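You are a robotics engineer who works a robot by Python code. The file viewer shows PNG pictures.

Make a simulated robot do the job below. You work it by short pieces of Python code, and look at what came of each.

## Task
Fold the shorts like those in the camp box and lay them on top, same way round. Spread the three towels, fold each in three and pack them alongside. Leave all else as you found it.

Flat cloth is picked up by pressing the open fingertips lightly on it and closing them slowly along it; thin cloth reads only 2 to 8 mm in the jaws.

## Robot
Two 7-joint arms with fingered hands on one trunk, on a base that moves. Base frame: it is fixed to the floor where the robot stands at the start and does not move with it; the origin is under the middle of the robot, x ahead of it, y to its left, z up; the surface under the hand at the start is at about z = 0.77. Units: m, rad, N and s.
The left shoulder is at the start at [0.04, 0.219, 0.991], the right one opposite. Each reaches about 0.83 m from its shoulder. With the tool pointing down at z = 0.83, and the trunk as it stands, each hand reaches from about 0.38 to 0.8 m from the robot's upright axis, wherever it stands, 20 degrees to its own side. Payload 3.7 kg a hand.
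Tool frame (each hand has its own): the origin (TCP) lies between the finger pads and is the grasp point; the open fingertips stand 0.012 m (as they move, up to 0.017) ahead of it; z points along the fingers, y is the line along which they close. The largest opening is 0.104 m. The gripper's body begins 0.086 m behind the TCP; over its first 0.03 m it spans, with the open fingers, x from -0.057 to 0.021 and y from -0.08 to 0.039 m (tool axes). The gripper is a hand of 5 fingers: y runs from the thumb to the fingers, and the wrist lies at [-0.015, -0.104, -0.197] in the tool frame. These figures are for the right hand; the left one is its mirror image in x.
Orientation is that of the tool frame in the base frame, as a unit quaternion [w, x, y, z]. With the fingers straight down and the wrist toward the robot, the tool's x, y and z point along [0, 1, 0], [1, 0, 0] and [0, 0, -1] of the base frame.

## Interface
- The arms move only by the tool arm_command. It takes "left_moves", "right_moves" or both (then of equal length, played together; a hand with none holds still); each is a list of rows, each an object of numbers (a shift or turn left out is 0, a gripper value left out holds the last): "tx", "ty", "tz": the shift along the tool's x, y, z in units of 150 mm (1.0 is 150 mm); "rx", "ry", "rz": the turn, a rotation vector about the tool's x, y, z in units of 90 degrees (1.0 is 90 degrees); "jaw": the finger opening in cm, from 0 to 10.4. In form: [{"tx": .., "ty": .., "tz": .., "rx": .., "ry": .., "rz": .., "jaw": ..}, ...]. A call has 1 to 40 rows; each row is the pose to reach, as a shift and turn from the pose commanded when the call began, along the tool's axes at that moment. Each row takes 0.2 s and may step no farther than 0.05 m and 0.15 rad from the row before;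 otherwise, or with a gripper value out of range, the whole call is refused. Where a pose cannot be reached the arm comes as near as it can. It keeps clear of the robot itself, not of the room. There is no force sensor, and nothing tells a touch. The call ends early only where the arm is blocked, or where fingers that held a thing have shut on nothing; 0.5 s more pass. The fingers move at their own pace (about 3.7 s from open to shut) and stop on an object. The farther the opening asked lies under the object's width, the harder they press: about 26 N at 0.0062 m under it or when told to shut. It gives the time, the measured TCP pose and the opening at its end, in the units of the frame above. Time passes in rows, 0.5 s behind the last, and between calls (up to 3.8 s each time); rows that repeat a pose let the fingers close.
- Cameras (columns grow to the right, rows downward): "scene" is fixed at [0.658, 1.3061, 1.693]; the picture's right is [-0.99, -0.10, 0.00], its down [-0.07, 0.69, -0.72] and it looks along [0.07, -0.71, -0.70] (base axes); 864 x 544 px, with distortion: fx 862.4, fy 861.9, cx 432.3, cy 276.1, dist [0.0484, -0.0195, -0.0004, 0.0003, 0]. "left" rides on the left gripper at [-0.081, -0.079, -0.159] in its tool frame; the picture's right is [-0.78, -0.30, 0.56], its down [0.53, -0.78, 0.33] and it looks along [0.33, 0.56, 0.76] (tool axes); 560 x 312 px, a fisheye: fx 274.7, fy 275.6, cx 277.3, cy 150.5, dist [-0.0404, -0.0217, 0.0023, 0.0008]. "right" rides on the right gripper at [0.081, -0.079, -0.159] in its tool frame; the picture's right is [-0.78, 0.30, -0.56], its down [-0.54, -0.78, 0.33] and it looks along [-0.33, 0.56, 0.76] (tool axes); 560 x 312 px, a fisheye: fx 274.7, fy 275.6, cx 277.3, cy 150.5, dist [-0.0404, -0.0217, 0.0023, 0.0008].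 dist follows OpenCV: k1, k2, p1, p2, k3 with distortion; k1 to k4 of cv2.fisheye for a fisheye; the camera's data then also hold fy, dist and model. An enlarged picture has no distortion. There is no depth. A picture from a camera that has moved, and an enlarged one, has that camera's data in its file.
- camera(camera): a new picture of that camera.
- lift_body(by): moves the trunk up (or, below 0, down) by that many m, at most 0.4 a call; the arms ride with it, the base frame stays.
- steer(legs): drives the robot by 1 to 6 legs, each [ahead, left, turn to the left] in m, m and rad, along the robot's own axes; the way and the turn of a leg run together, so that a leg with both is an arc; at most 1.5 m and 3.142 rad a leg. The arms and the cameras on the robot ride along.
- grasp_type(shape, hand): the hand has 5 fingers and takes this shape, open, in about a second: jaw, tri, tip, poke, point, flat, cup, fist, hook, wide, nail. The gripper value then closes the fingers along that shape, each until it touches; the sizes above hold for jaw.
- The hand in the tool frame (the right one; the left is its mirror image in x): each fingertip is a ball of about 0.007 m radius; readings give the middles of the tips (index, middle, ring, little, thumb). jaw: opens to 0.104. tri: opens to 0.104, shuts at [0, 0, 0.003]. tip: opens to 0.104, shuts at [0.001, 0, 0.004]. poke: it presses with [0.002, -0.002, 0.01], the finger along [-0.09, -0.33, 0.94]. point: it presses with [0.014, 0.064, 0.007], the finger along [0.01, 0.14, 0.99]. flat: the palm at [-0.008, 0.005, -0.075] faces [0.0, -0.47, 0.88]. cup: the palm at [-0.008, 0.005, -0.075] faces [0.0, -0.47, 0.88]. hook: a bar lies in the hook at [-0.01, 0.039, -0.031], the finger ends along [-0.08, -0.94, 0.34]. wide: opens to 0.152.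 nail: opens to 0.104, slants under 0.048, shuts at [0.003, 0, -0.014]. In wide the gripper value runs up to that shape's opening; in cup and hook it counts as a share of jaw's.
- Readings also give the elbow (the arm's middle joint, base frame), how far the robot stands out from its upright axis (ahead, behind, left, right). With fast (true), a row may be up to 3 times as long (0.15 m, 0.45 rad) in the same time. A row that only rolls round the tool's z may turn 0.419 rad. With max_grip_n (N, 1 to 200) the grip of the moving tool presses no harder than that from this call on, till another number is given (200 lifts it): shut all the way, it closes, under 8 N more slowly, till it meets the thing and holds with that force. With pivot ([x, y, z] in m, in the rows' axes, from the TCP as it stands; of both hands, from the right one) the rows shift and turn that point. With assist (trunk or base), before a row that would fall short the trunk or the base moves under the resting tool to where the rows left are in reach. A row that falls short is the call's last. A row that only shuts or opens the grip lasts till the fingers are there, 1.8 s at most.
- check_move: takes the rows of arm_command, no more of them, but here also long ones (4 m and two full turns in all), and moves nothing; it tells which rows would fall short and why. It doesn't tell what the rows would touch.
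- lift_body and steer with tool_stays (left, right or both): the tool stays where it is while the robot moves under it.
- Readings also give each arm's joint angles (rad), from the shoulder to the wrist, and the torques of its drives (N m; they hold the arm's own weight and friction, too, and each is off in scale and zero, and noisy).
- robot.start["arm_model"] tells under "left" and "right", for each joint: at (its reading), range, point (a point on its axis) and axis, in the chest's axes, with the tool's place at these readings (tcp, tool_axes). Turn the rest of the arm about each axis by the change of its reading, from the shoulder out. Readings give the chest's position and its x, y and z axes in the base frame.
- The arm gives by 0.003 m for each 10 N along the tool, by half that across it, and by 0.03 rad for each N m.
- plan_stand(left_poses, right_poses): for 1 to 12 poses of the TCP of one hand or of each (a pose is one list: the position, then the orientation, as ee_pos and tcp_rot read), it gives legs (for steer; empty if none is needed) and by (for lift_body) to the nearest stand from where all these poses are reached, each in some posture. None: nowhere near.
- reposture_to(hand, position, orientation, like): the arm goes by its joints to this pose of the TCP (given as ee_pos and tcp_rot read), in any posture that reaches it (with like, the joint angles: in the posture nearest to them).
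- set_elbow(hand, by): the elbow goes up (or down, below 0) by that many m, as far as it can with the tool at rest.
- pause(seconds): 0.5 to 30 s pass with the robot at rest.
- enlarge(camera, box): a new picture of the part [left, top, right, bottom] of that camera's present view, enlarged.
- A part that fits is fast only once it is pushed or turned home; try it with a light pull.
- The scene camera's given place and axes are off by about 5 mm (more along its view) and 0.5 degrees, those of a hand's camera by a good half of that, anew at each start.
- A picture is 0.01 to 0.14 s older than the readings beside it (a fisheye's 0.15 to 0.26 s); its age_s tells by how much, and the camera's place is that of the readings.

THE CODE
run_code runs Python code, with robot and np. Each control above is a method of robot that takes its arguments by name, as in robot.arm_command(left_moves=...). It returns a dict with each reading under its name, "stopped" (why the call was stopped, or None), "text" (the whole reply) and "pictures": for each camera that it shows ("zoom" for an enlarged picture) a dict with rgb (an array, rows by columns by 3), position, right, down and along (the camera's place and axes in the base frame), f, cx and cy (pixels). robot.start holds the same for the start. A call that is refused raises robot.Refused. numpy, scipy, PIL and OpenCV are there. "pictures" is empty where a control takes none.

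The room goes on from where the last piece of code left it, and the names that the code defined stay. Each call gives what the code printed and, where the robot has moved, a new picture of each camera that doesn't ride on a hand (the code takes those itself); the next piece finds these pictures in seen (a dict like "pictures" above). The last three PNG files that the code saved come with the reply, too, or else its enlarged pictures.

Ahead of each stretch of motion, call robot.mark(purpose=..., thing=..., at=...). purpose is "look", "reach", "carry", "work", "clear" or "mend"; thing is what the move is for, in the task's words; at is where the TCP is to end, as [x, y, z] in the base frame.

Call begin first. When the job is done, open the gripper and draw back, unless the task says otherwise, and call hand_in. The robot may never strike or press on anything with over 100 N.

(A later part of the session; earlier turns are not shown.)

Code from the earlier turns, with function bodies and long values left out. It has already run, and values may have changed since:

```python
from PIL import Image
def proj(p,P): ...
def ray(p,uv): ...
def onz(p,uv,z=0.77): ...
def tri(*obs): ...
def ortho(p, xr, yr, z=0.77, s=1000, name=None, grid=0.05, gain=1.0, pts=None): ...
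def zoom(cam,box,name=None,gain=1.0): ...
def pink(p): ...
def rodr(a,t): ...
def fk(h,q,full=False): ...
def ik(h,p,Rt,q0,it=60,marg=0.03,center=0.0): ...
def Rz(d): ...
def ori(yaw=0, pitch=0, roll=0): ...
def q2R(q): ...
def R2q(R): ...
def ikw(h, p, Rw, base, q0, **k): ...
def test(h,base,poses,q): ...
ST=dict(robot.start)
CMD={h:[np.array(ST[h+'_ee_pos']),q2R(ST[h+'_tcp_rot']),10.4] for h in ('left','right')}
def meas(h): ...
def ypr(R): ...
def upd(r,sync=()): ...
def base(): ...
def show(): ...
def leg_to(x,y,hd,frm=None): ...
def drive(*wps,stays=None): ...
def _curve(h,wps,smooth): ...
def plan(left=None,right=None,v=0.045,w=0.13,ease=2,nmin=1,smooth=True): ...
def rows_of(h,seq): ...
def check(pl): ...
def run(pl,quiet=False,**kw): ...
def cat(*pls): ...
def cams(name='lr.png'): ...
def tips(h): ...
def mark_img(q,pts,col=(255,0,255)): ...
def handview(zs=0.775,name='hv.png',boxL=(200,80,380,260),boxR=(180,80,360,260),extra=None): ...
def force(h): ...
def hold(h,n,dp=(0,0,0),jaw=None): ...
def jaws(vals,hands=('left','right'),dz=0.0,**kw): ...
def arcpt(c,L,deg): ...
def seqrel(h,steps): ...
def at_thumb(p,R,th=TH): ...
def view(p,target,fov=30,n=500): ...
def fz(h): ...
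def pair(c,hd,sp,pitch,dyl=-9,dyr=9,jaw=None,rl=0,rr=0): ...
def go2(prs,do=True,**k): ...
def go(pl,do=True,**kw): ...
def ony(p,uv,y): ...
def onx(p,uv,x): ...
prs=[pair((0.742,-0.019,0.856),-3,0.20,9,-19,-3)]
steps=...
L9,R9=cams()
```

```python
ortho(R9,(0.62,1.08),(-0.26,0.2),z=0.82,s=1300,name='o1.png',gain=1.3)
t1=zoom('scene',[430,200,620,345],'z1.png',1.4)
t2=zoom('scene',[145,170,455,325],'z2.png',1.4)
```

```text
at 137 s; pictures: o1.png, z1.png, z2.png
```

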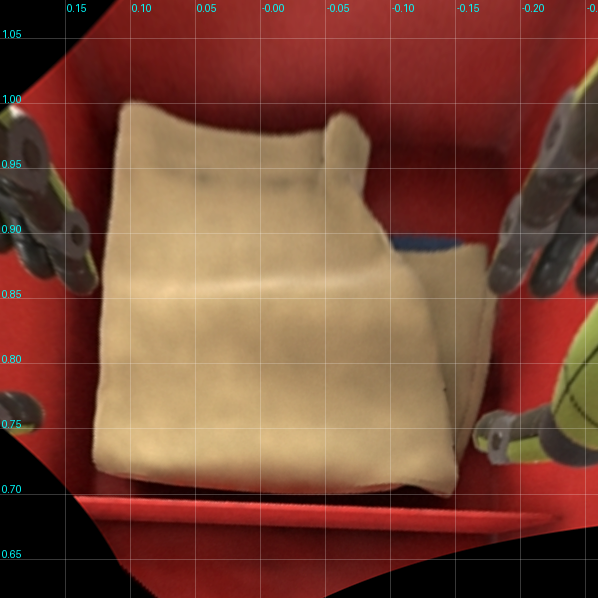

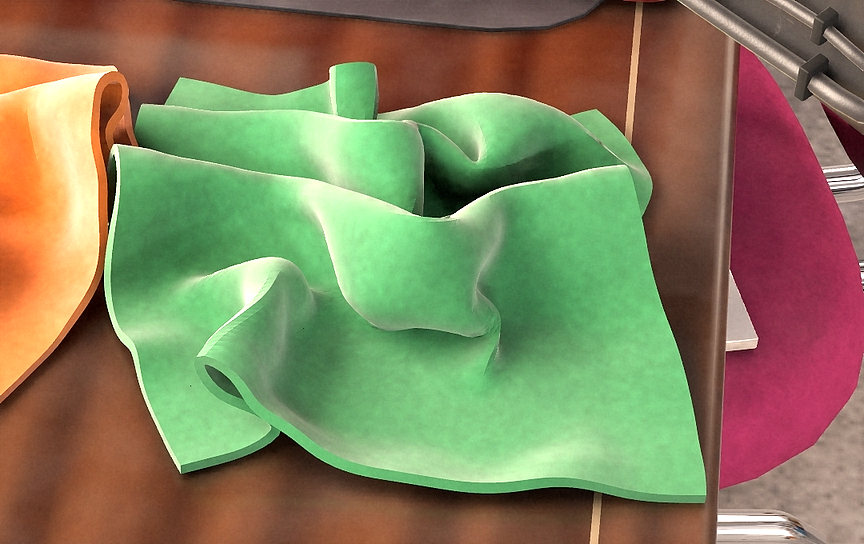

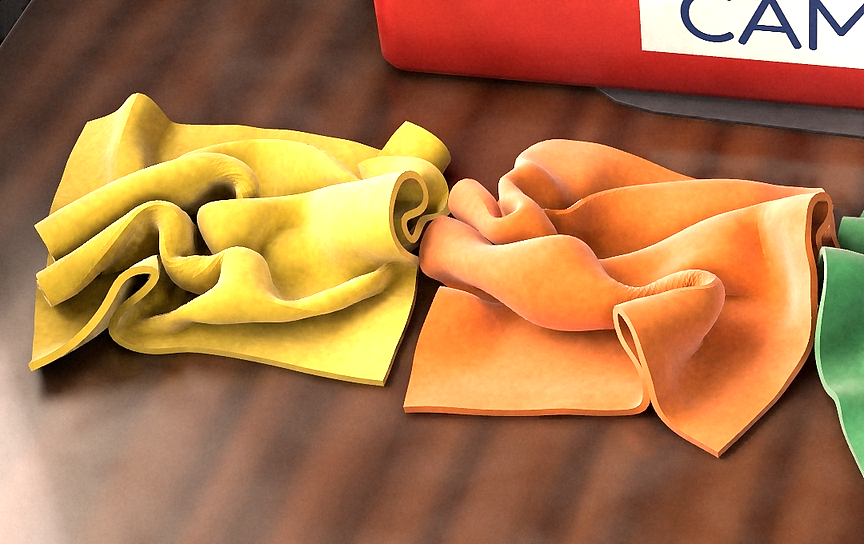

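```python
print('A',onz(t1,(705,497),0.774),'B',onz(t1,(181,467),0.774),'edge B',onz(t1,(135,352),0.776),onz(t1,(275,432),0.774),'edge A',onz(t1,(690,380),0.776),onz(t1,(600,487),0.776))
print('loop',[onz(t1,(198,360),z) for z in (0.79,0.80,0.81)])
G1=(0.24,0.70,-30,1.10); G2=(0.245,0.70,-3,1.10)
qR=np.array(ST['right_joint angles']);qL=np.array(ST['left_joint angles'])
qn=np.array([1.0,0.7,-1.1,2.0,0.6,-1.6,1.6])
b=test('right',G1,[('pre',(0.545,0.40,0.95),ori(-48,2))],qn); qpre=b.copy()
for s in np.linspace(0,1,9):
    p,R,P,A=fk('right',qR+(qpre-qR)*s,True); W=lambda x:Rz(G1[2])@x+[G1[0],G1[1],G1[3]]
    print(round(s,2),W(p),W(P[5]),W(P[3]))
b=test('right',G1,[('grasp',(0.54,0.425,0.785),ori(-48,2)),('up',(0.60,0.46,1.0),ori(-25,15)),('up2',(0.70,0.42,1.22),ori(-5,35))],b)
a=test('left',G1,[('pre',(0.70,0.43,0.87),ori(-95,2)),('grasp',(0.705,0.425,0.785),ori(-100,2)),('up',(0.80,0.58,1.0),ori(-80,15)),('up2',(0.82,0.64,1.22),ori(-55,35))],qL)
b=test('right',G2,[('far',(0.97,0.57,1.2),ori(15,45)),('mid',(0.78,0.57,1.0),ori(20,20)),('near',(0.56,0.57,0.785),ori(30,2)),('fold',(0.80,0.56,0.80),ori(20,0)),('farp',(0.95,0.55,0.785),ori(-10,2)),('fold2',(0.70,0.56,0.81),ori(0,10)),('pick',(0.755,0.58,0.79),ori(85,2))],b)
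a=test('left',G2,[('far',(0.97,0.83,1.2),ori(-20,45)),('mid',(0.78,0.83,1.0),ori(-25,20)),('near',(0.57,0.83,0.785),ori(-35,2)),('fold',(0.82,0.82,0.80),ori(-25,0)),('farp',(0.97,0.81,0.785),ori(0,2)),('fold2',(0.71,0.82,0.81),ori(0,10)),('pick',(0.765,0.80,0.79),ori(-95,2))],a)
for hd in (-8,-16):
    G3=(0.255,0.46,hd,1.10)
    test('right',G3,[('via',(0.65,0.1,0.97),ori(80,2)),('over',(0.585,-0.125,0.97),ori(80,2)),('box',(0.585,-0.125,0.80),ori(80,2))],b)
    test('left',G3,[('via',(0.65,0.32,0.97),ori(-93,2)),('over',(0.595,0.09,0.97),ori(-93,2)),('box',(0.595,0.09,0.80),ori(-93,2))],a)
```

```text
A [0.5074 0.4604 0.774 ] B [0.7073 0.4654 0.774 ] edge B [0.7304 0.4075 0.776 ] [0.6725 0.4433 0.774 ] edge A [0.5115 0.4005 0.776 ] [0.5474 0.4612 0.776 ]
loop [array([0.7044, 0.423 , 0.79  ]), array([0.7039, 0.4328, 0.8   ]), array([0.7034, 0.4426, 0.81  ])]
r pre err 0.000 0.00 [ 1.66  0.59 -1.5   2.25  1.06 -1.87  1.87] elbow [0.32 0.21 1.13]
0.0 [0.6048 0.0556 0.9523] [0.4711 0.0766 1.1304] [0.2138 0.1947 1.208 ]
0.12 [0.6863 0.1383 0.9903] [0.5036 0.1309 1.1191] [0.2294 0.1956 1.2017]
0.25 [0.735  0.2032 1.0328] [0.5261 0.1884 1.1116] [0.2446 0.1969 1.1941]
0.38 [0.757  0.2472 1.0612] [0.5383 0.2467 1.1083] [0.2592 0.1987 1.1854]
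0.5 [0.7578 0.2781 1.0644] [0.5401 0.3034 1.1092] [0.2732 0.201  1.1755]
0.62 [0.7382 0.3071 1.0425] [0.532  0.3562 1.114 ] [0.2864 0.2037 1.1646]
0.75 [0.6957 0.3405 1.0061] [0.5149 0.403  1.1221] [0.2987 0.2069 1.1526]
0.88 [0.6294 0.3751 0.9706] [0.4902 0.4422 1.1324] [0.3102 0.2106 1.1398]
1.0 [0.545 0.4   0.95 ] [0.4595 0.4727 1.1435] [0.3206 0.2147 1.1261]
r grasp err 0.000 0.00 [ 1.36  0.49 -1.82  2.19  0.61 -1.73  2.07] elbow [0.34 0.23 1.03]
r up err 0.000 0.00 [ 1.82  0.47 -1.56  2.25  0.92 -1.63  1.68] elbow [0.35 0.24 1.17]
r up2 err 0.000 0.00 [ 1.98  0.56 -1.34  1.81  1.03 -1.12  1.  ] elbow [0.31 0.23 1.22]
l pre err 0.000 0.00 [ 1.44  0.46 -1.5   1.49  1.55 -0.9  -0.15] elbow [0.7  0.83 1.06]
l grasp err 0.000 0.00 [ 1.26  0.4  -1.48  1.32  1.56 -0.83 -0.41] elbow [0.68 0.82 1.01]
l up err 0.000 0.00 [ 1.47  0.98 -1.24  1.7   1.72 -0.93 -0.2 ] elbow [0.67 0.99 1.09]
l up2 err 0.000 0.00 [ 1.8   1.12 -1.1   1.82  1.44 -1.01  0.38] elbow [0.65 1.04 1.15]
r far err 0.000 0.00 [ 1.78  0.48 -1.37  1.22  0.86 -0.66  0.75] elbow [0.55 0.33 1.17]
r mid err 0.000 0.00 [ 1.61  0.83 -1.45  2.01  0.89 -1.02  0.96] elbow [0.49 0.24 1.11]
r near err 0.001 0.00 [ 1.11  1.   -1.67  2.48  0.43 -1.12  1.11] elbow [0.43 0.21 1.01]
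r fold err 0.000 0.00 [ 1.32  0.65 -1.55  1.63  0.94 -0.94  0.75] elbow [0.52 0.29 1.04]
r farp err 0.000 0.00 [ 1.32  0.17 -1.47  0.73  0.84 -0.94  0.9 ] elbow [0.58 0.43 1.02]
r fold2 err 0.000 0.00 [ 1.2   0.76 -1.58  2.17  0.38 -1.39  1.49] elbow [0.49 0.26 1.01]
r pick err 0.000 0.00 [ 1.43  0.6  -1.73  1.35  2.11 -0.89 -1.06] elbow [0.53 0.3  1.06]
l far err 0.000 0.00 [ 1.69  0.65 -1.21  1.32  0.94 -0.69  0.56] elbow [0.56 1.08 1.14]
l mid err 0.000 0.00 [ 1.48  1.01 -1.29  2.08  0.95 -1.01  0.82] elbow [0.49 1.16 1.09]
l near err 0.006 0.01 [ 1.06  1.15 -1.62  2.48  0.47 -1.    1.02] elbow [0.44 1.19 1.03]
l fold err 0.000 0.00 [ 1.3   0.74 -1.52  1.62  0.99 -0.9   0.66] elbow [0.54 1.1  1.04]
l farp err 0.000 0.00 [ 1.31  0.24 -1.45  0.73  0.92 -0.87  0.73] elbow [0.6  0.96 1.02]
l fold2 err 0.000 0.00 [ 1.17  0.82 -1.55  2.21  0.36 -1.44  1.53] elbow [0.52 1.12 1.01]
l pick err 0.000 0.00 [ 1.41  0.66 -1.7   1.31  2.17 -0.99 -1.22] elbow [0.56 1.08 1.06]
r via err 0.000 0.00 [ 1.7   1.18 -1.55  1.57  2.24 -1.43 -1.14] elbow [ 0.36 -0.07  1.12]
r over err 0.000 0.00 [ 1.7   1.23 -1.51  0.84  2.16 -1.93 -1.75] elbow [ 0.34 -0.07  1.12]
r box err 0.000 0.00 [ 1.26  1.19 -1.49  0.78  2.26 -1.63 -2.02] elbow [ 0.35 -0.07  1.06]
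l via err 0.000 0.00 [ 1.83  0.36 -1.69  1.73  1.92 -0.83 -0.18] elbow [0.63 0.72 1.18]
l over err 0.003 0.01 [ 1.74 -0.37 -1.57  1.03  1.81 -0.91 -0.1 ] elbow [0.59 0.5  1.15]
l box err 0.011 0.03 [ 1.21 -0.37 -1.47  0.98  1.27 -0.89 -0.16] elbow [0.57 0.5  1.  ]
r via err 0.000 0.00 [ 1.67  0.94 -1.52  1.43  2.24 -1.44 -1.18] elbow [ 0.36 -0.05  1.12]
r over err 0.000 0.00 [ 1.68  0.95 -1.5   0.63  2.14 -1.95 -1.82] elbow [ 0.35 -0.06  1.12]
r box err 0.000 0.00 [ 1.3   0.9  -1.42  0.54  2.14 -1.72 -2.06] elbow [ 0.36 -0.05  1.05]
l via err 0.000 0.00 [ 1.87  0.53 -1.74  1.86  1.86 -0.81 -0.07] elbow [0.65 0.72 1.18]
l over err 0.000 0.00 [ 1.78 -0.21 -1.63  1.16  1.79 -0.88  0.02] elbow [0.62 0.49 1.16]
l box err 0.000 0.00 [ 1.44 -0.23 -1.77  1.11  1.51 -0.68  0.03] elbow [0.62 0.49 1.06]
at 137 s; pictures: none, as the robot has not moved
```

```python
robot.mark(purpose='reach',thing='green towel',at=[0.705,0.44,0.785])
drive((0.238,0.70,-30)); show()
ok=go(plan(left=[((0.71,0.40,0.95),ori(-70,5),5.0),((0.715,0.46,0.90),ori(-100,2),5.0)]))
L10,R10=cams()
```

```text
t 139.2 stopped None base [  0.238   0.696 -29.737   1.102] out [0.7, 0.38, 0.28, 0.52]
l [0.6478 0.249  0.9517] [-30.9   9.   -0.1] w 0.043 d [0. 0. 0.] q [ 1.61 -0.3  -1.51  0.96  0.8  -1.38  1.3 ] elb [0.58 0.62 1.11]
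r [0.6066 0.0542 0.9512] [-14.8   9.    0. ] w 0.0448 d [0. 0. 0.] q [ 2.16  0.84 -2.51  1.26 -0.88  0.47  2.92] elb [0.22 0.2  1.21]
rows 11 OK
t 141.8 stopped None base [  0.239   0.697 -29.737   1.101] out [0.7, 0.38, 0.43, 0.52]
l [0.7152 0.4602 0.8996] [-100.     2.    -0.2] w 0.0482 d [ 0.2  0.2 -0.4] q [ 1.41  0.53 -1.35  1.5   1.63 -1.05 -0.33] elb [0.7  0.86 1.06]
r [0.6063 0.054  0.9513] [-14.8   9.    0. ] w 0.0448 d [-0.3 -0.2  0.1] q [ 2.15  0.85 -2.51  1.26 -0.88  0.48  2.91] elb [0.21 0.19 1.21]
at 142 s; pictures: scene, lr.png
```

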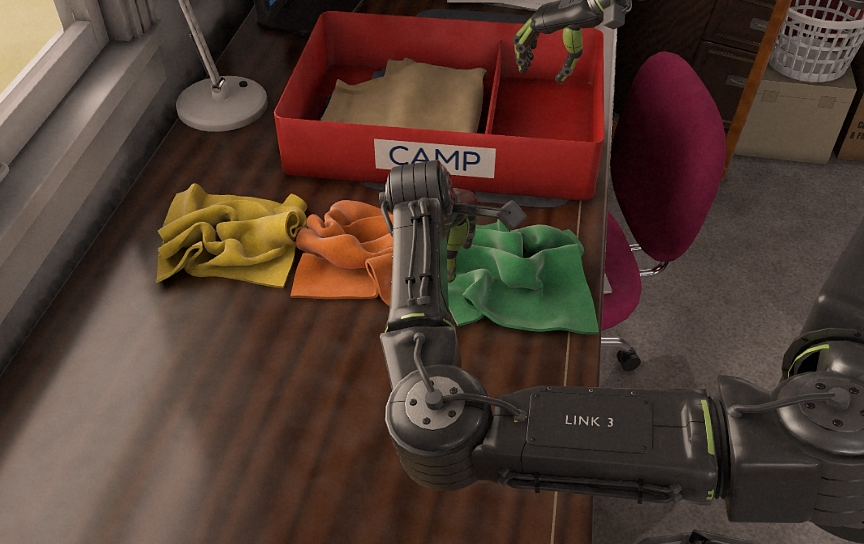

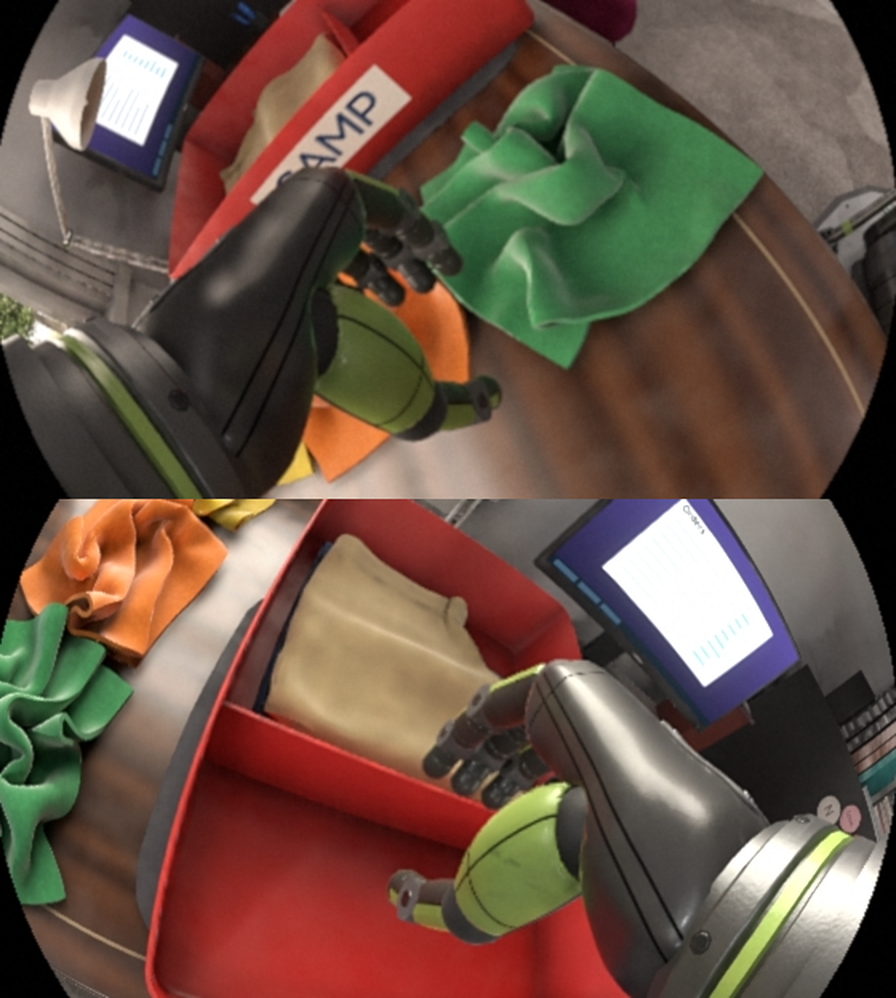

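```python
robot.mark(purpose='reach',thing='green towel',at=[0.535,0.435,0.785])
tp=np.array([0.535,0.41,0.95]);tR=ori(-48,2)
r=robot.reposture_to(hand='right',position=tp.tolist(),orientation=R2q(tR),like=[float(x) for x in qpre]); upd(r)
CMD['right'][0]=tp;CMD['right'][1]=tR; show()
zl=zoom('left',[270,120,400,250]); zr_=zoom('right',[180,130,330,280])
Image.fromarray(np.hstack([zl['rgb'],zr_['rgb']])).save('z1.png')
ortho(zl,(0.62,0.80),(0.34,0.52),z=0.774,s=3000,name='o1.png',grid=0.02,gain=1.3)
```

```text
t 145.9 stopped None base [  0.239   0.698 -29.737   1.102] out [0.6, 0.38, 0.43, 0.43]
l [0.7153 0.4608 0.9005] [-99.9   2.1  -0.2] w 0.0482 d [0.3 0.8 0.5] q [ 1.41  0.53 -1.35  1.5   1.63 -1.05 -0.33] elb [0.7  0.86 1.06]
r [0.5349 0.4105 0.9497] [-48.2   2.1   0.1] w 0.0448 d [-0.1  0.5 -0.3] q [ 1.76  0.57 -1.59  2.3   1.12 -1.82  1.97] elb [0.32 0.22 1.15]
at 146 s; pictures: scene, z1.png, o1.png
```

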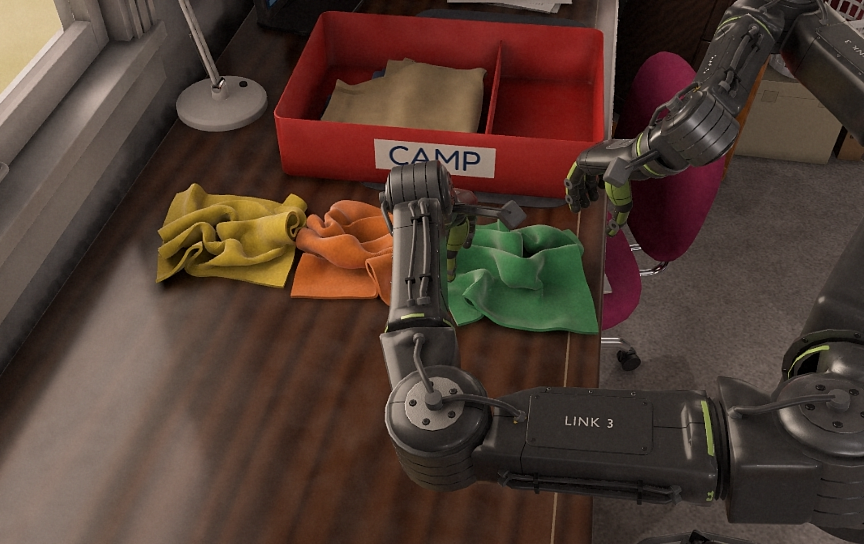

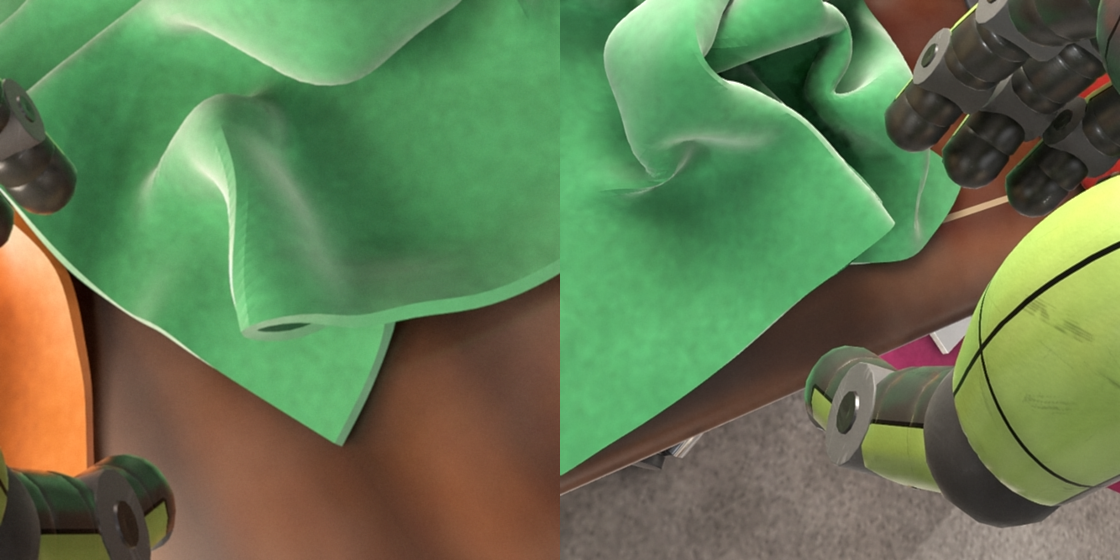

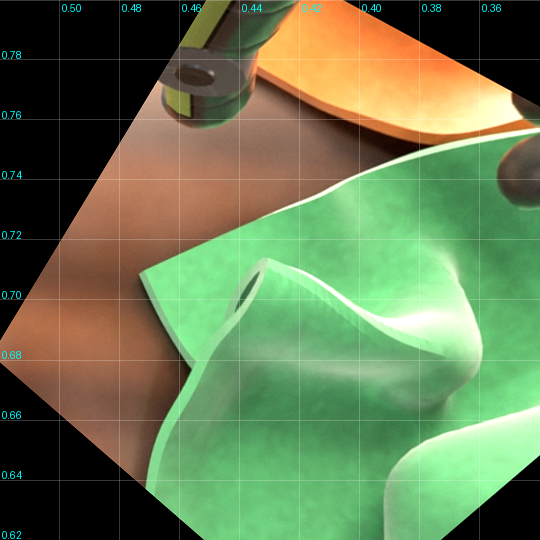

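```python
Rg=ori(-46,1.5)
go(plan(right=[((0.536,0.428,0.85),Rg,4.5),((0.537,0.431,0.805),Rg,4.5)],v=0.04,ease=1))
tq0={h:np.array(ST[h+'_joint torques']) for h in CMD}
q=zoom('right',[170,110,350,290]); T=tips('right'); G_=T.copy(); G_[:,2]=0.775
Image.fromarray(mark_img({**q,'rgb':mark_img(q,T,(0,255,255))},G_)).save('z1.png')
```

```text
rows 5 OK
t 147.5 stopped None base [  0.239   0.699 -29.737   1.103] out [0.6, 0.38, 0.44, 0.41]
l [0.7153 0.4615 0.9002] [-99.9   2.1  -0.2] w 0.0482 d [0.3 1.5 0.2] q [ 1.4   0.53 -1.35  1.5   1.62 -1.04 -0.33] elb [0.7  0.86 1.06]
r [0.5371 0.4311 0.8047] [-46.    1.7  -0.1] w 0.0448 d [ 0.1  0.1 -0.3] q [ 1.52  0.46 -1.93  2.24  0.72 -1.67  2.15] elb [0.35 0.24 1.08]
at 148 s; pictures: scene, z1.png
```

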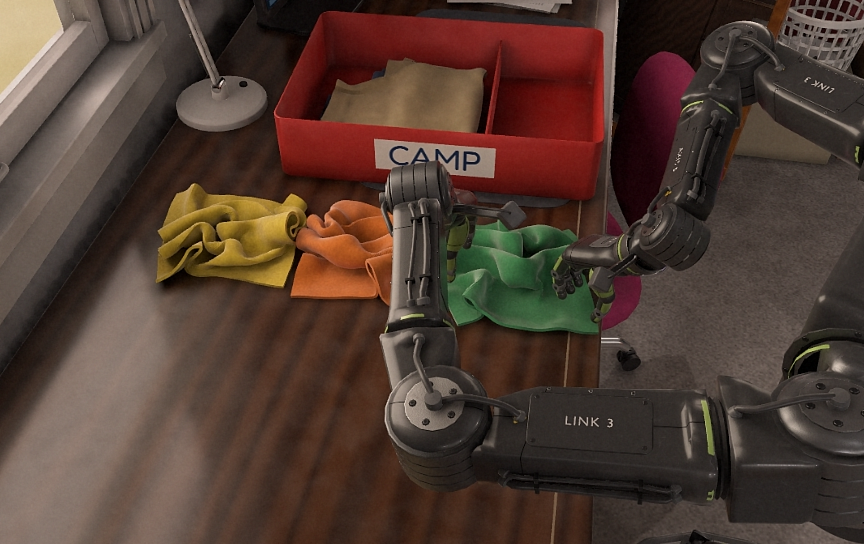

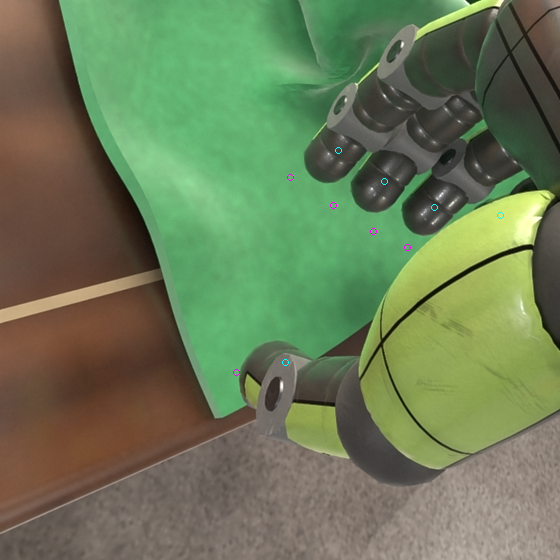

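```python
go(plan(right=[((0.537,0.431,0.778),Rg,4.5)],v=0.014,ease=0))
print('fz',fz('right'),tips('right')[:,2])
d=meas('right')[0][2]-CMD['right'][0][2]
if d>0.0015:
    jaws([3.5,2.5,1.5,0,0],hands=('right',),dz=-0.0005,max_grip_n=14); print(ST['right_fingertips'])
zoom('right',[170,110,350,290],'z1.png')
```

```text
rows 2 OK
t 148.4 stopped None base [  0.238   0.699 -29.737   1.103] out [0.6, 0.38, 0.44, 0.41]
l [0.715  0.4617 0.9006] [-99.9   2.1  -0.2] w 0.0482 d [0.  1.7 0.6] q [ 1.4   0.53 -1.35  1.5   1.63 -1.04 -0.33] elb [0.7  0.86 1.06]
r [0.5381 0.4317 0.7825] [-45.9   1.6   0.1] w 0.0457 d [1.1 0.7 4.5] q [ 1.48  0.46 -1.96  2.2   0.66 -1.64  2.16] elb [0.35 0.24 1.07]
fz 10.896701859920618 [0.7797 0.7796 0.783  0.7955 0.7791]
t 150.5 stopped None base [  0.239   0.699 -29.737   1.103] out [0.6, 0.38, 0.44, 0.41]
l [0.7154 0.4616 0.9003] [-99.9   2.1  -0.2] w 0.0482 d [0.4 1.6 0.3] q [ 1.4   0.53 -1.35  1.5   1.63 -1.04 -0.33] elb [0.7  0.86 1.06]
r [0.539  0.4304 0.7814] [-46.1   2.2   0.1] w 0.0149 d [ 2.  -0.6  3.9] q [ 1.47  0.46 -1.96  2.2   0.65 -1.65  2.16] elb [0.35 0.24 1.07]
[[0.0056, 0.0132, 0.0035], [-0.0111, 0.0128, 0.0036], [-0.0272, 0.0108, -0.0002], [-0.0437, 0.0129, -0.0127], [0.0007, -0.0054, 0.0001]]
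at 151 s; pictures: scene, z1.png
```

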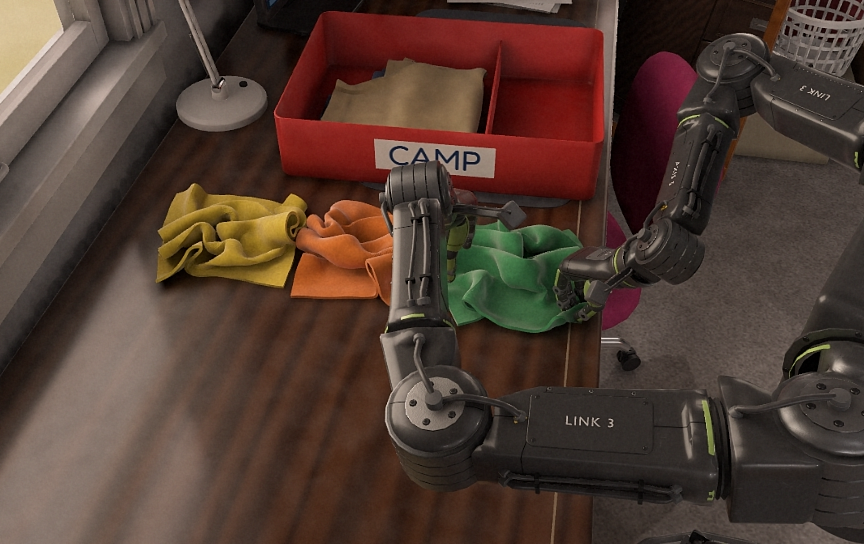

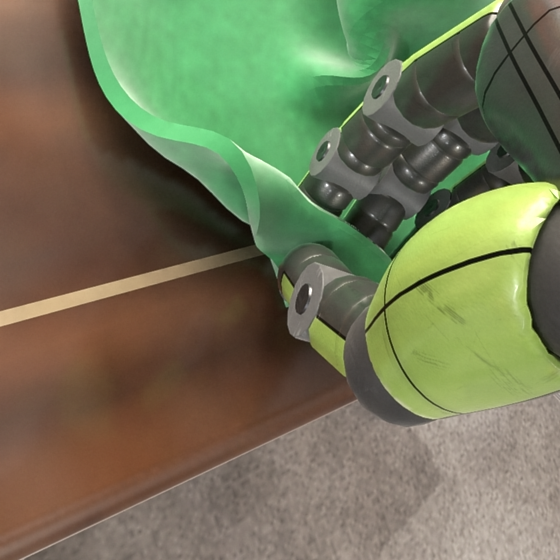

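```python
robot.mark(purpose='work',thing='green towel',at=[0.50,0.42,0.90])
go(plan(right=[((0.53,0.43,0.81),ori(-45,3)),((0.497,0.42,0.89),ori(-38,8))],v=[0.02,0.035],ease=1))
zl=zoom('left',[270,100,430,260],'z1.png')
ortho(zl,(0.55,0.80),(0.32,0.54),z=0.774,s=2500,name='o1.png',grid=0.02,gain=1.3)
```

```text
rows 5 right hand would fall short: row 5 (row 5: joint 4 at its end (1 is at the shoulder); short by 0.006 m and 0.017 rad; the last pose is in reach with the trunk moved by 0.05 m; with assist the robot looks for a place from which the rows are in reach)
right fingertips at the last pose, as now bent (base frame): [[0.511, 0.416, 0.889], [0.501, 0.403, 0.889], [0.488, 0.392, 0.891], [0.479, 0.38, 0.904], [0.494, 0.425, 0.889]]
at 151 s; pictures: scene, z1.png, o1.png
```

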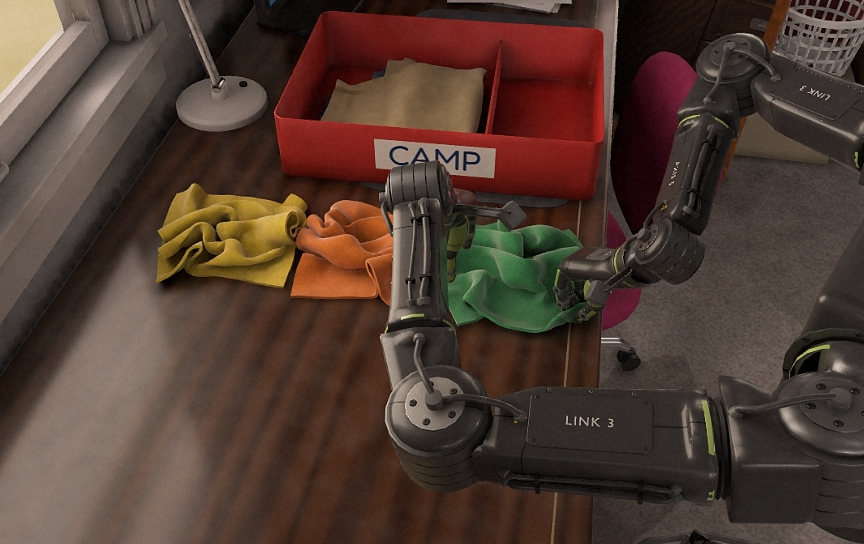

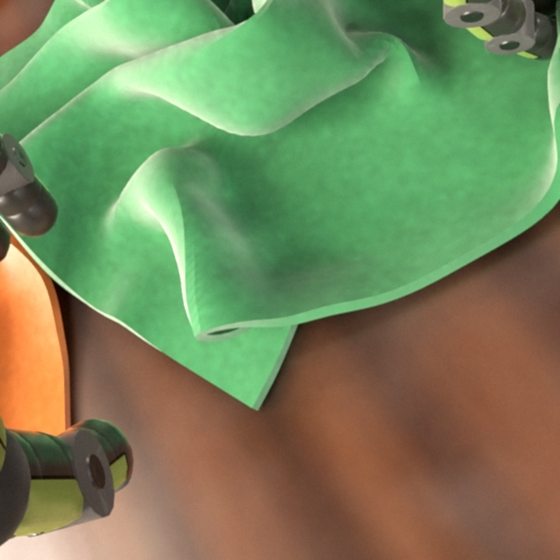

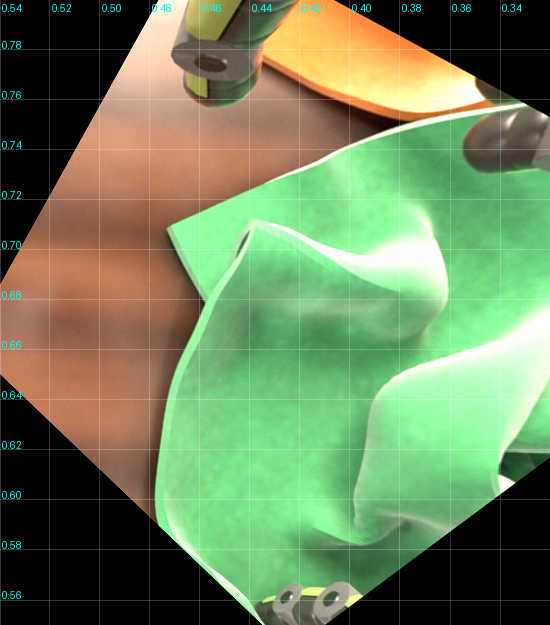

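```python
ok=go(plan(right=[((0.53,0.43,0.81),ori(-44,1)),((0.497,0.42,0.895),ori(-35,-2))],v=[0.02,0.035],ease=1))
if ok:
    zl=zoom('left',[270,100,430,260],'z1.png')
    ortho(zl,(0.55,0.80),(0.32,0.54),z=0.774,s=2500,name='o1.png',grid=0.02,gain=1.3)
```

```text
rows 6 OK
t 152.4 stopped None base [  0.239   0.698 -29.737   1.102] out [0.6, 0.38, 0.43, 0.47]
l [0.7155 0.4612 0.9001] [-99.8   2.   -0.2] w 0.0482 d [0.5 1.2 0.1] q [ 1.41  0.53 -1.35  1.5   1.63 -1.05 -0.33] elb [0.7  0.86 1.06]
r [0.4969 0.4197 0.8956] [-35.1  -1.9  -0.2] w 0.0124 d [-0.1 -0.3  0.6] q [ 1.76  0.69 -1.79  2.45  1.   -1.58  1.88] elb [0.29 0.2  1.15]
at 153 s; pictures: scene, z1.png, o1.png
```

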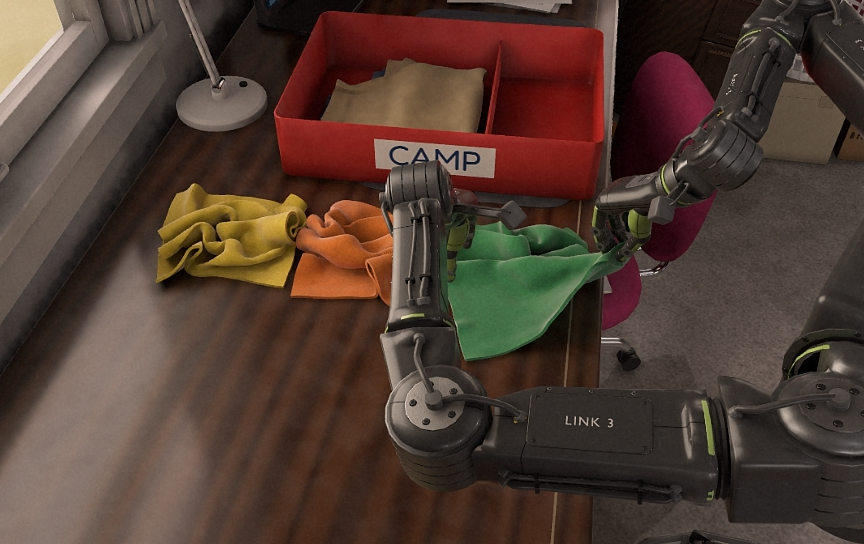

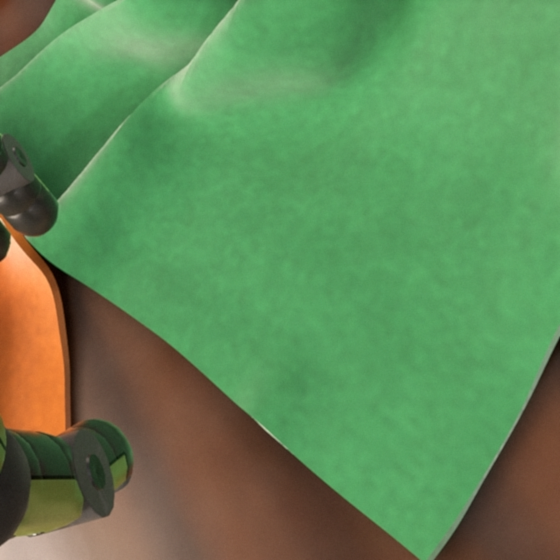

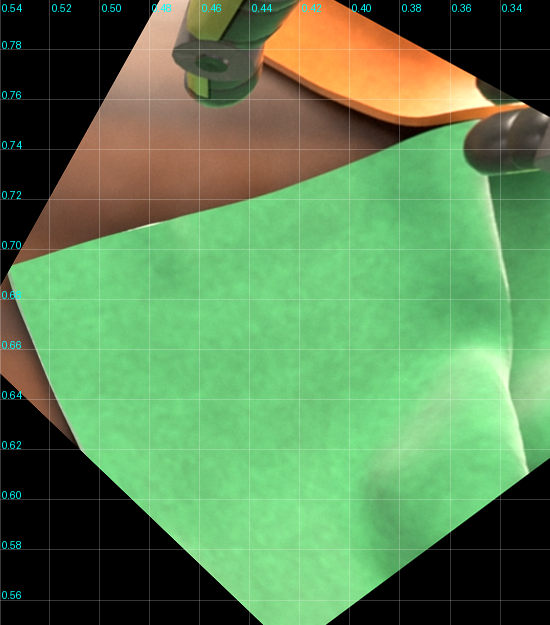

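```python
print(onz(seen['scene'],(466,359),0.773))
robot.mark(purpose='reach',thing='green towel',at=[0.674,0.496,0.785])
Rg=ori(-116,1.5)
go(plan(left=[((0.68,0.492,0.835),ori(-113,1.5),4.5),((0.674,0.496,0.803),Rg,4.5)],v=0.035,ease=1))
def hview(hs=('left','right'),zs=0.775,name='z1.png'):
    ims=[];qs={}
    for h in hs:
        q=zoom(h,(210,110,390,290) if h=='left' else (170,110,350,290)); T=tips(h); G_=T.copy(); G_[:,2]=zs
        ims.append(mark_img({**q,'rgb':mark_img(q,T,(0,255,255))},G_)); qs[h]=q
    Image.fromarray(np.hstack(ims)).save(name); return qs
HV=hview(('left',))
tq0={h:np.array(ST[h+'_joint torques']) for h in CMD}
```

```text
[0.6909 0.5281 0.773 ]
rows 5 OK
t 155.4 stopped None base [  0.239   0.699 -29.737   1.101] out [0.54, 0.38, 0.45, 0.47]
l [0.6741 0.4965 0.8029] [-116.1    1.6    0. ] w 0.0455 d [ 0.1  0.5 -0.1] q [ 1.22  0.58 -1.39  1.56  1.68 -0.99 -0.68] elb [0.68 0.88 1.01]
r [0.497  0.42   0.8954] [-35.1  -1.9  -0.2] w 0.0067 d [0.  0.  0.4] q [ 1.76  0.69 -1.78  2.45  1.01 -1.58  1.88] elb [0.29 0.2  1.15]
at 155 s; pictures: scene, z1.png
```

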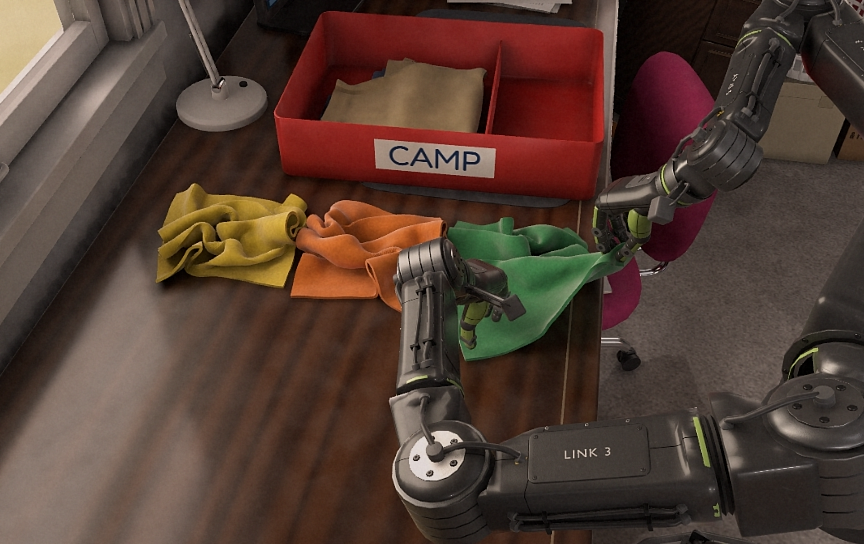

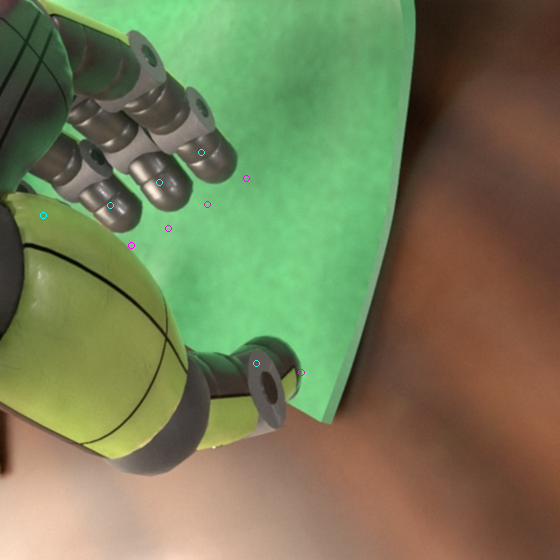

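```python
def presspinch(tg,start=4.5,grip=12,need=0.0012):
    """tg: hand->(pos,R); go down to the commanded height, add a little if no give is read, then close slowly"""
    run(plan(**{h:[(p,R,start)] for h,(p,R) in tg.items()},v=0.014,ease=0),quiet=True)
    for k in range(2):
        d={h:meas(h)[0][2]-CMD[h][0][2] for h in tg}; print('give',{h:round(x*1000,1) for h,x in d.items()},{h:round(meas(h)[0][2],4) for h in tg})
        if min(d.values())>need: break
        run({h:hold(h,1,(0,0,-0.003 if d[h]<=need else 0)) for h in tg},quiet=True)
    vals=[float(x) for x in np.arange(start-1,1.2,-1.0)]+[0,0]
    jaws(vals,hands=tuple(tg),dz=-0.0005,max_grip_n=grip)
    for h in tg: print(h,ST[h+'_fingertips'])
presspinch({'left':((0.674,0.496,0.780),Rg)})
HV=hview()
```

```text
give {'left': np.float64(3.0)} {'left': np.float64(0.783)}
t 158.3 stopped None base [  0.238   0.698 -29.737   1.101] out [0.55, 0.38, 0.44, 0.47]
l [0.674  0.4942 0.7817] [-116.1    1.9    0.1] w 0.014 d [ 0.  -1.8  2.2] q [ 1.18  0.57 -1.39  1.52  1.67 -0.96 -0.72] elb [0.68 0.88 1.  ]
r [0.497  0.42   0.8953] [-35.1  -1.9  -0.2] w 0.0067 d [0.  0.  0.3] q [ 1.76  0.69 -1.78  2.45  1.01 -1.58  1.88] elb [0.29 0.2  1.15]
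left [[-0.0062, 0.0108, 0.0029], [0.0114, 0.0116, 0.0027], [0.0266, 0.0094, 0.0], [0.043, 0.012, -0.0129], [-0.0011, -0.0064, 0.0009]]
at 158 s; pictures: scene, z1.png
```

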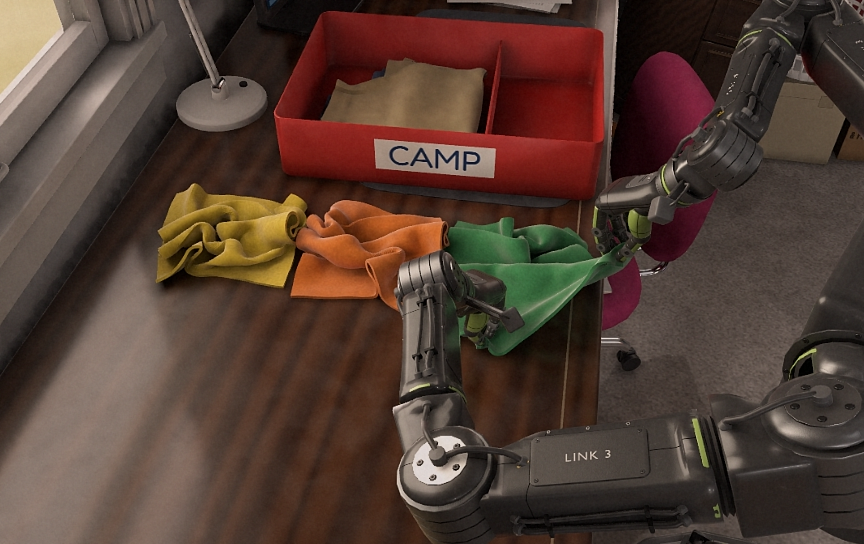

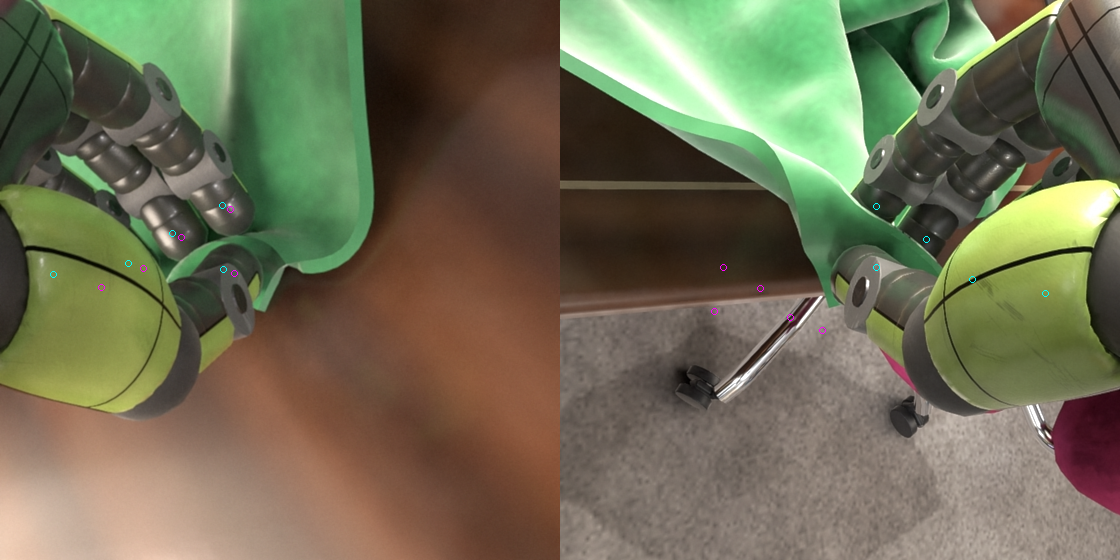

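```python
robot.mark(purpose='work',thing='green towel',at=[0.60,0.42,1.26])
prs=[(((0.676,0.50,0.81),ori(-114,3),None),((0.503,0.42,0.905),ori(-34,-1),None)),
     (((0.69,0.535,0.95),ori(-100,10),None),((0.525,0.41,0.99),ori(-25,5),None)),
     pair((0.64,0.50,1.12),-42,0.225,20,-35,30),pair((0.67,0.52,1.27),-30,0.235,32,-28,28)]
go2(prs,v=[0.015,0.04,0.045,0.045])
L11,R11=cams()
```

```text
rows 15 OK
t 162.4 stopped None base [  0.238   0.699 -29.737   1.102] out [0.5, 0.38, 0.55, 0.48]
l [0.7298 0.6218 1.2691] [-58.2  31.7  -0.1] w 0.002 d [ 1.   0.  -0.9] q [ 1.95  0.99 -1.    1.9   1.49 -1.27  0.54] elb [0.66 1.01 1.18]
r [0.6114 0.4182 1.27  ] [-2.  31.9 -0.1] w 0.0068 d [ 0.1 -0.   0. ] q [ 2.2   0.74 -1.32  1.91  1.37 -1.18  0.89] elb [0.24 0.22 1.25]
at 164 s; pictures: scene, lr.png
```

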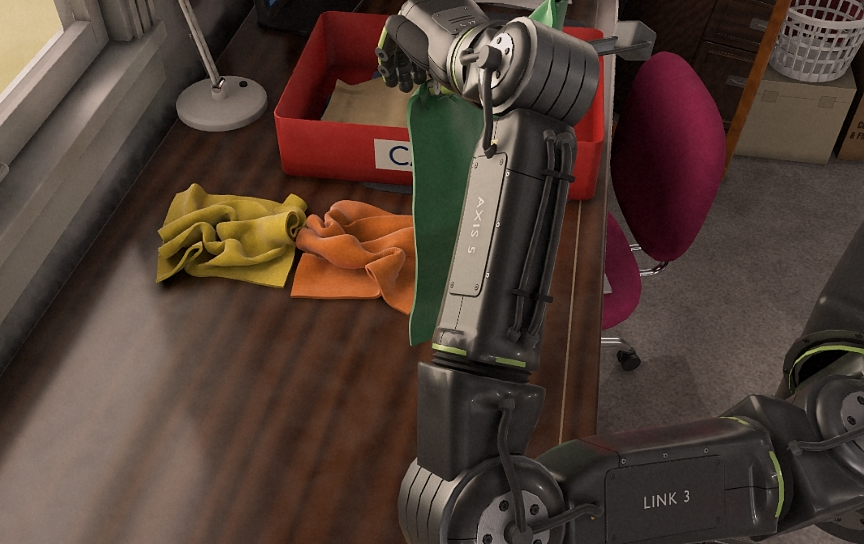

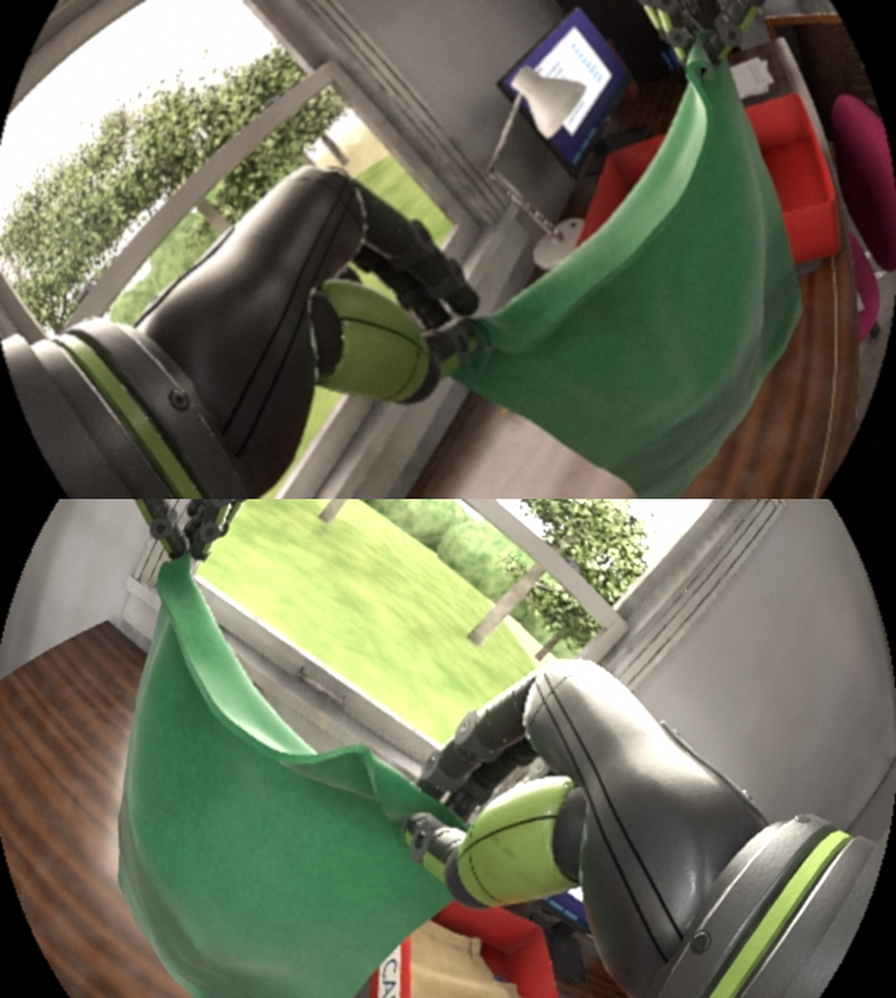

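```python
a9=zoom('left',[330,120,560,312]); b9=zoom('right',[0,150,400,312])
va=view(a9,(0.67,0.52,0.95),90,560); vb=view(b9,(0.67,0.52,0.95),90,560)
Image.fromarray(np.clip(np.hstack([va['rgb'],vb['rgb']])*1.3,0,255).astype(np.uint8)).save('z2.png')
HV=hview(zs=1.26)
for z in (0.80,0.83,0.86): print(onz(seen['scene'],(411,345),z))
```

```text
[0.7668 0.5337 0.8   ]
[0.7631 0.5596 0.83  ]
[0.7595 0.5856 0.86  ]
at 165 s; pictures: z2.png, z1.png
```

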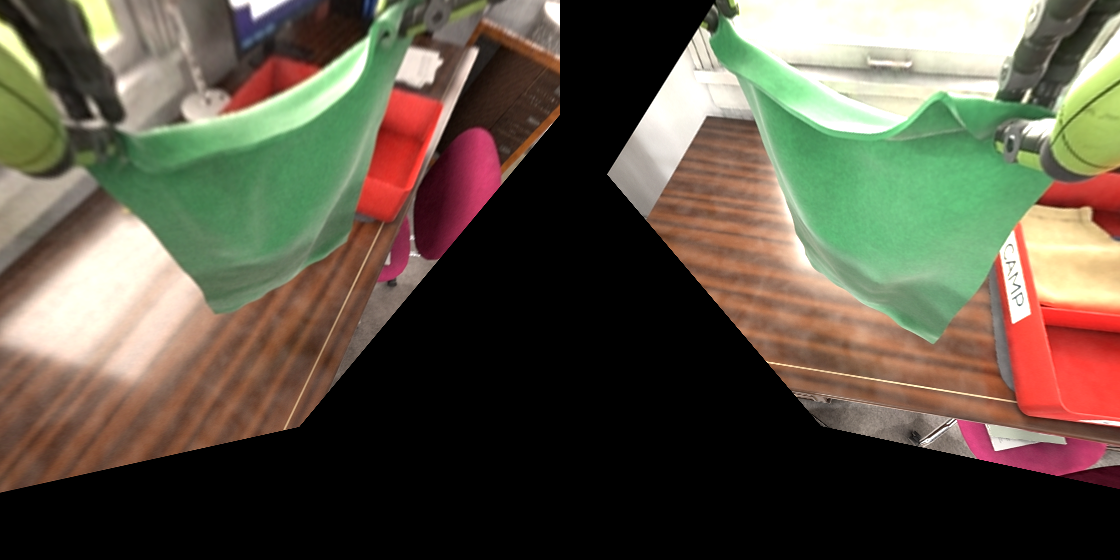

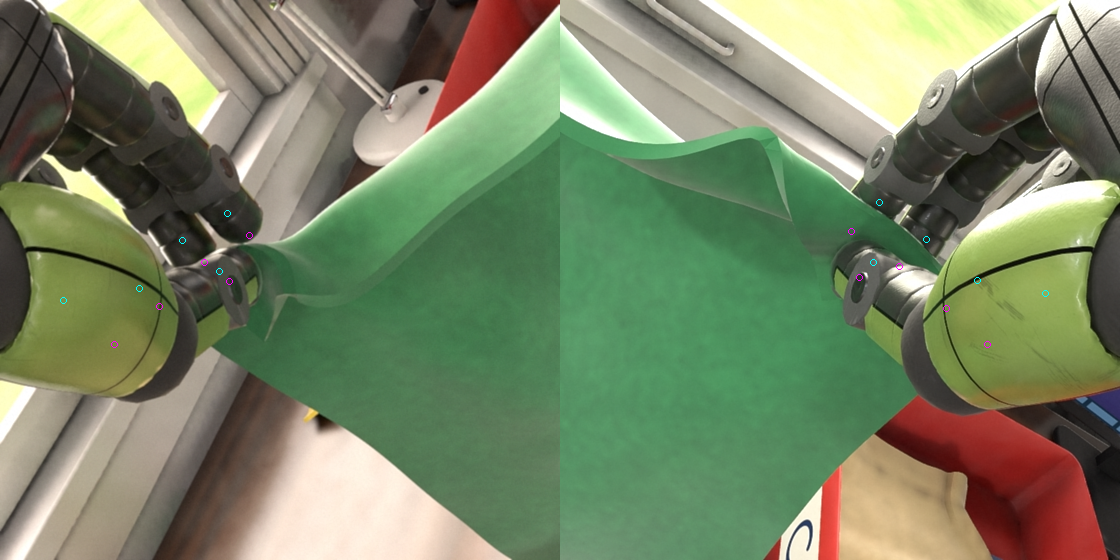

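```python
cl=tri((va,(216,314)),(seen['scene'],(411,345)),(vb,(806-560,262))); cr=tri((va,(347,240)),(vb,(935-560,344)))
print(cl,cr,np.linalg.norm(cl[0]-cr[0]))
```

```text
(array([0.7574, 0.5956, 0.8656]), [0.0075, 0.004, 0.0089]) (array([0.5954, 0.3468, 0.8794]), [0.0027, 0.0027]) 0.2971266296415084
at 165 s; pictures: none, as the robot has not moved
```

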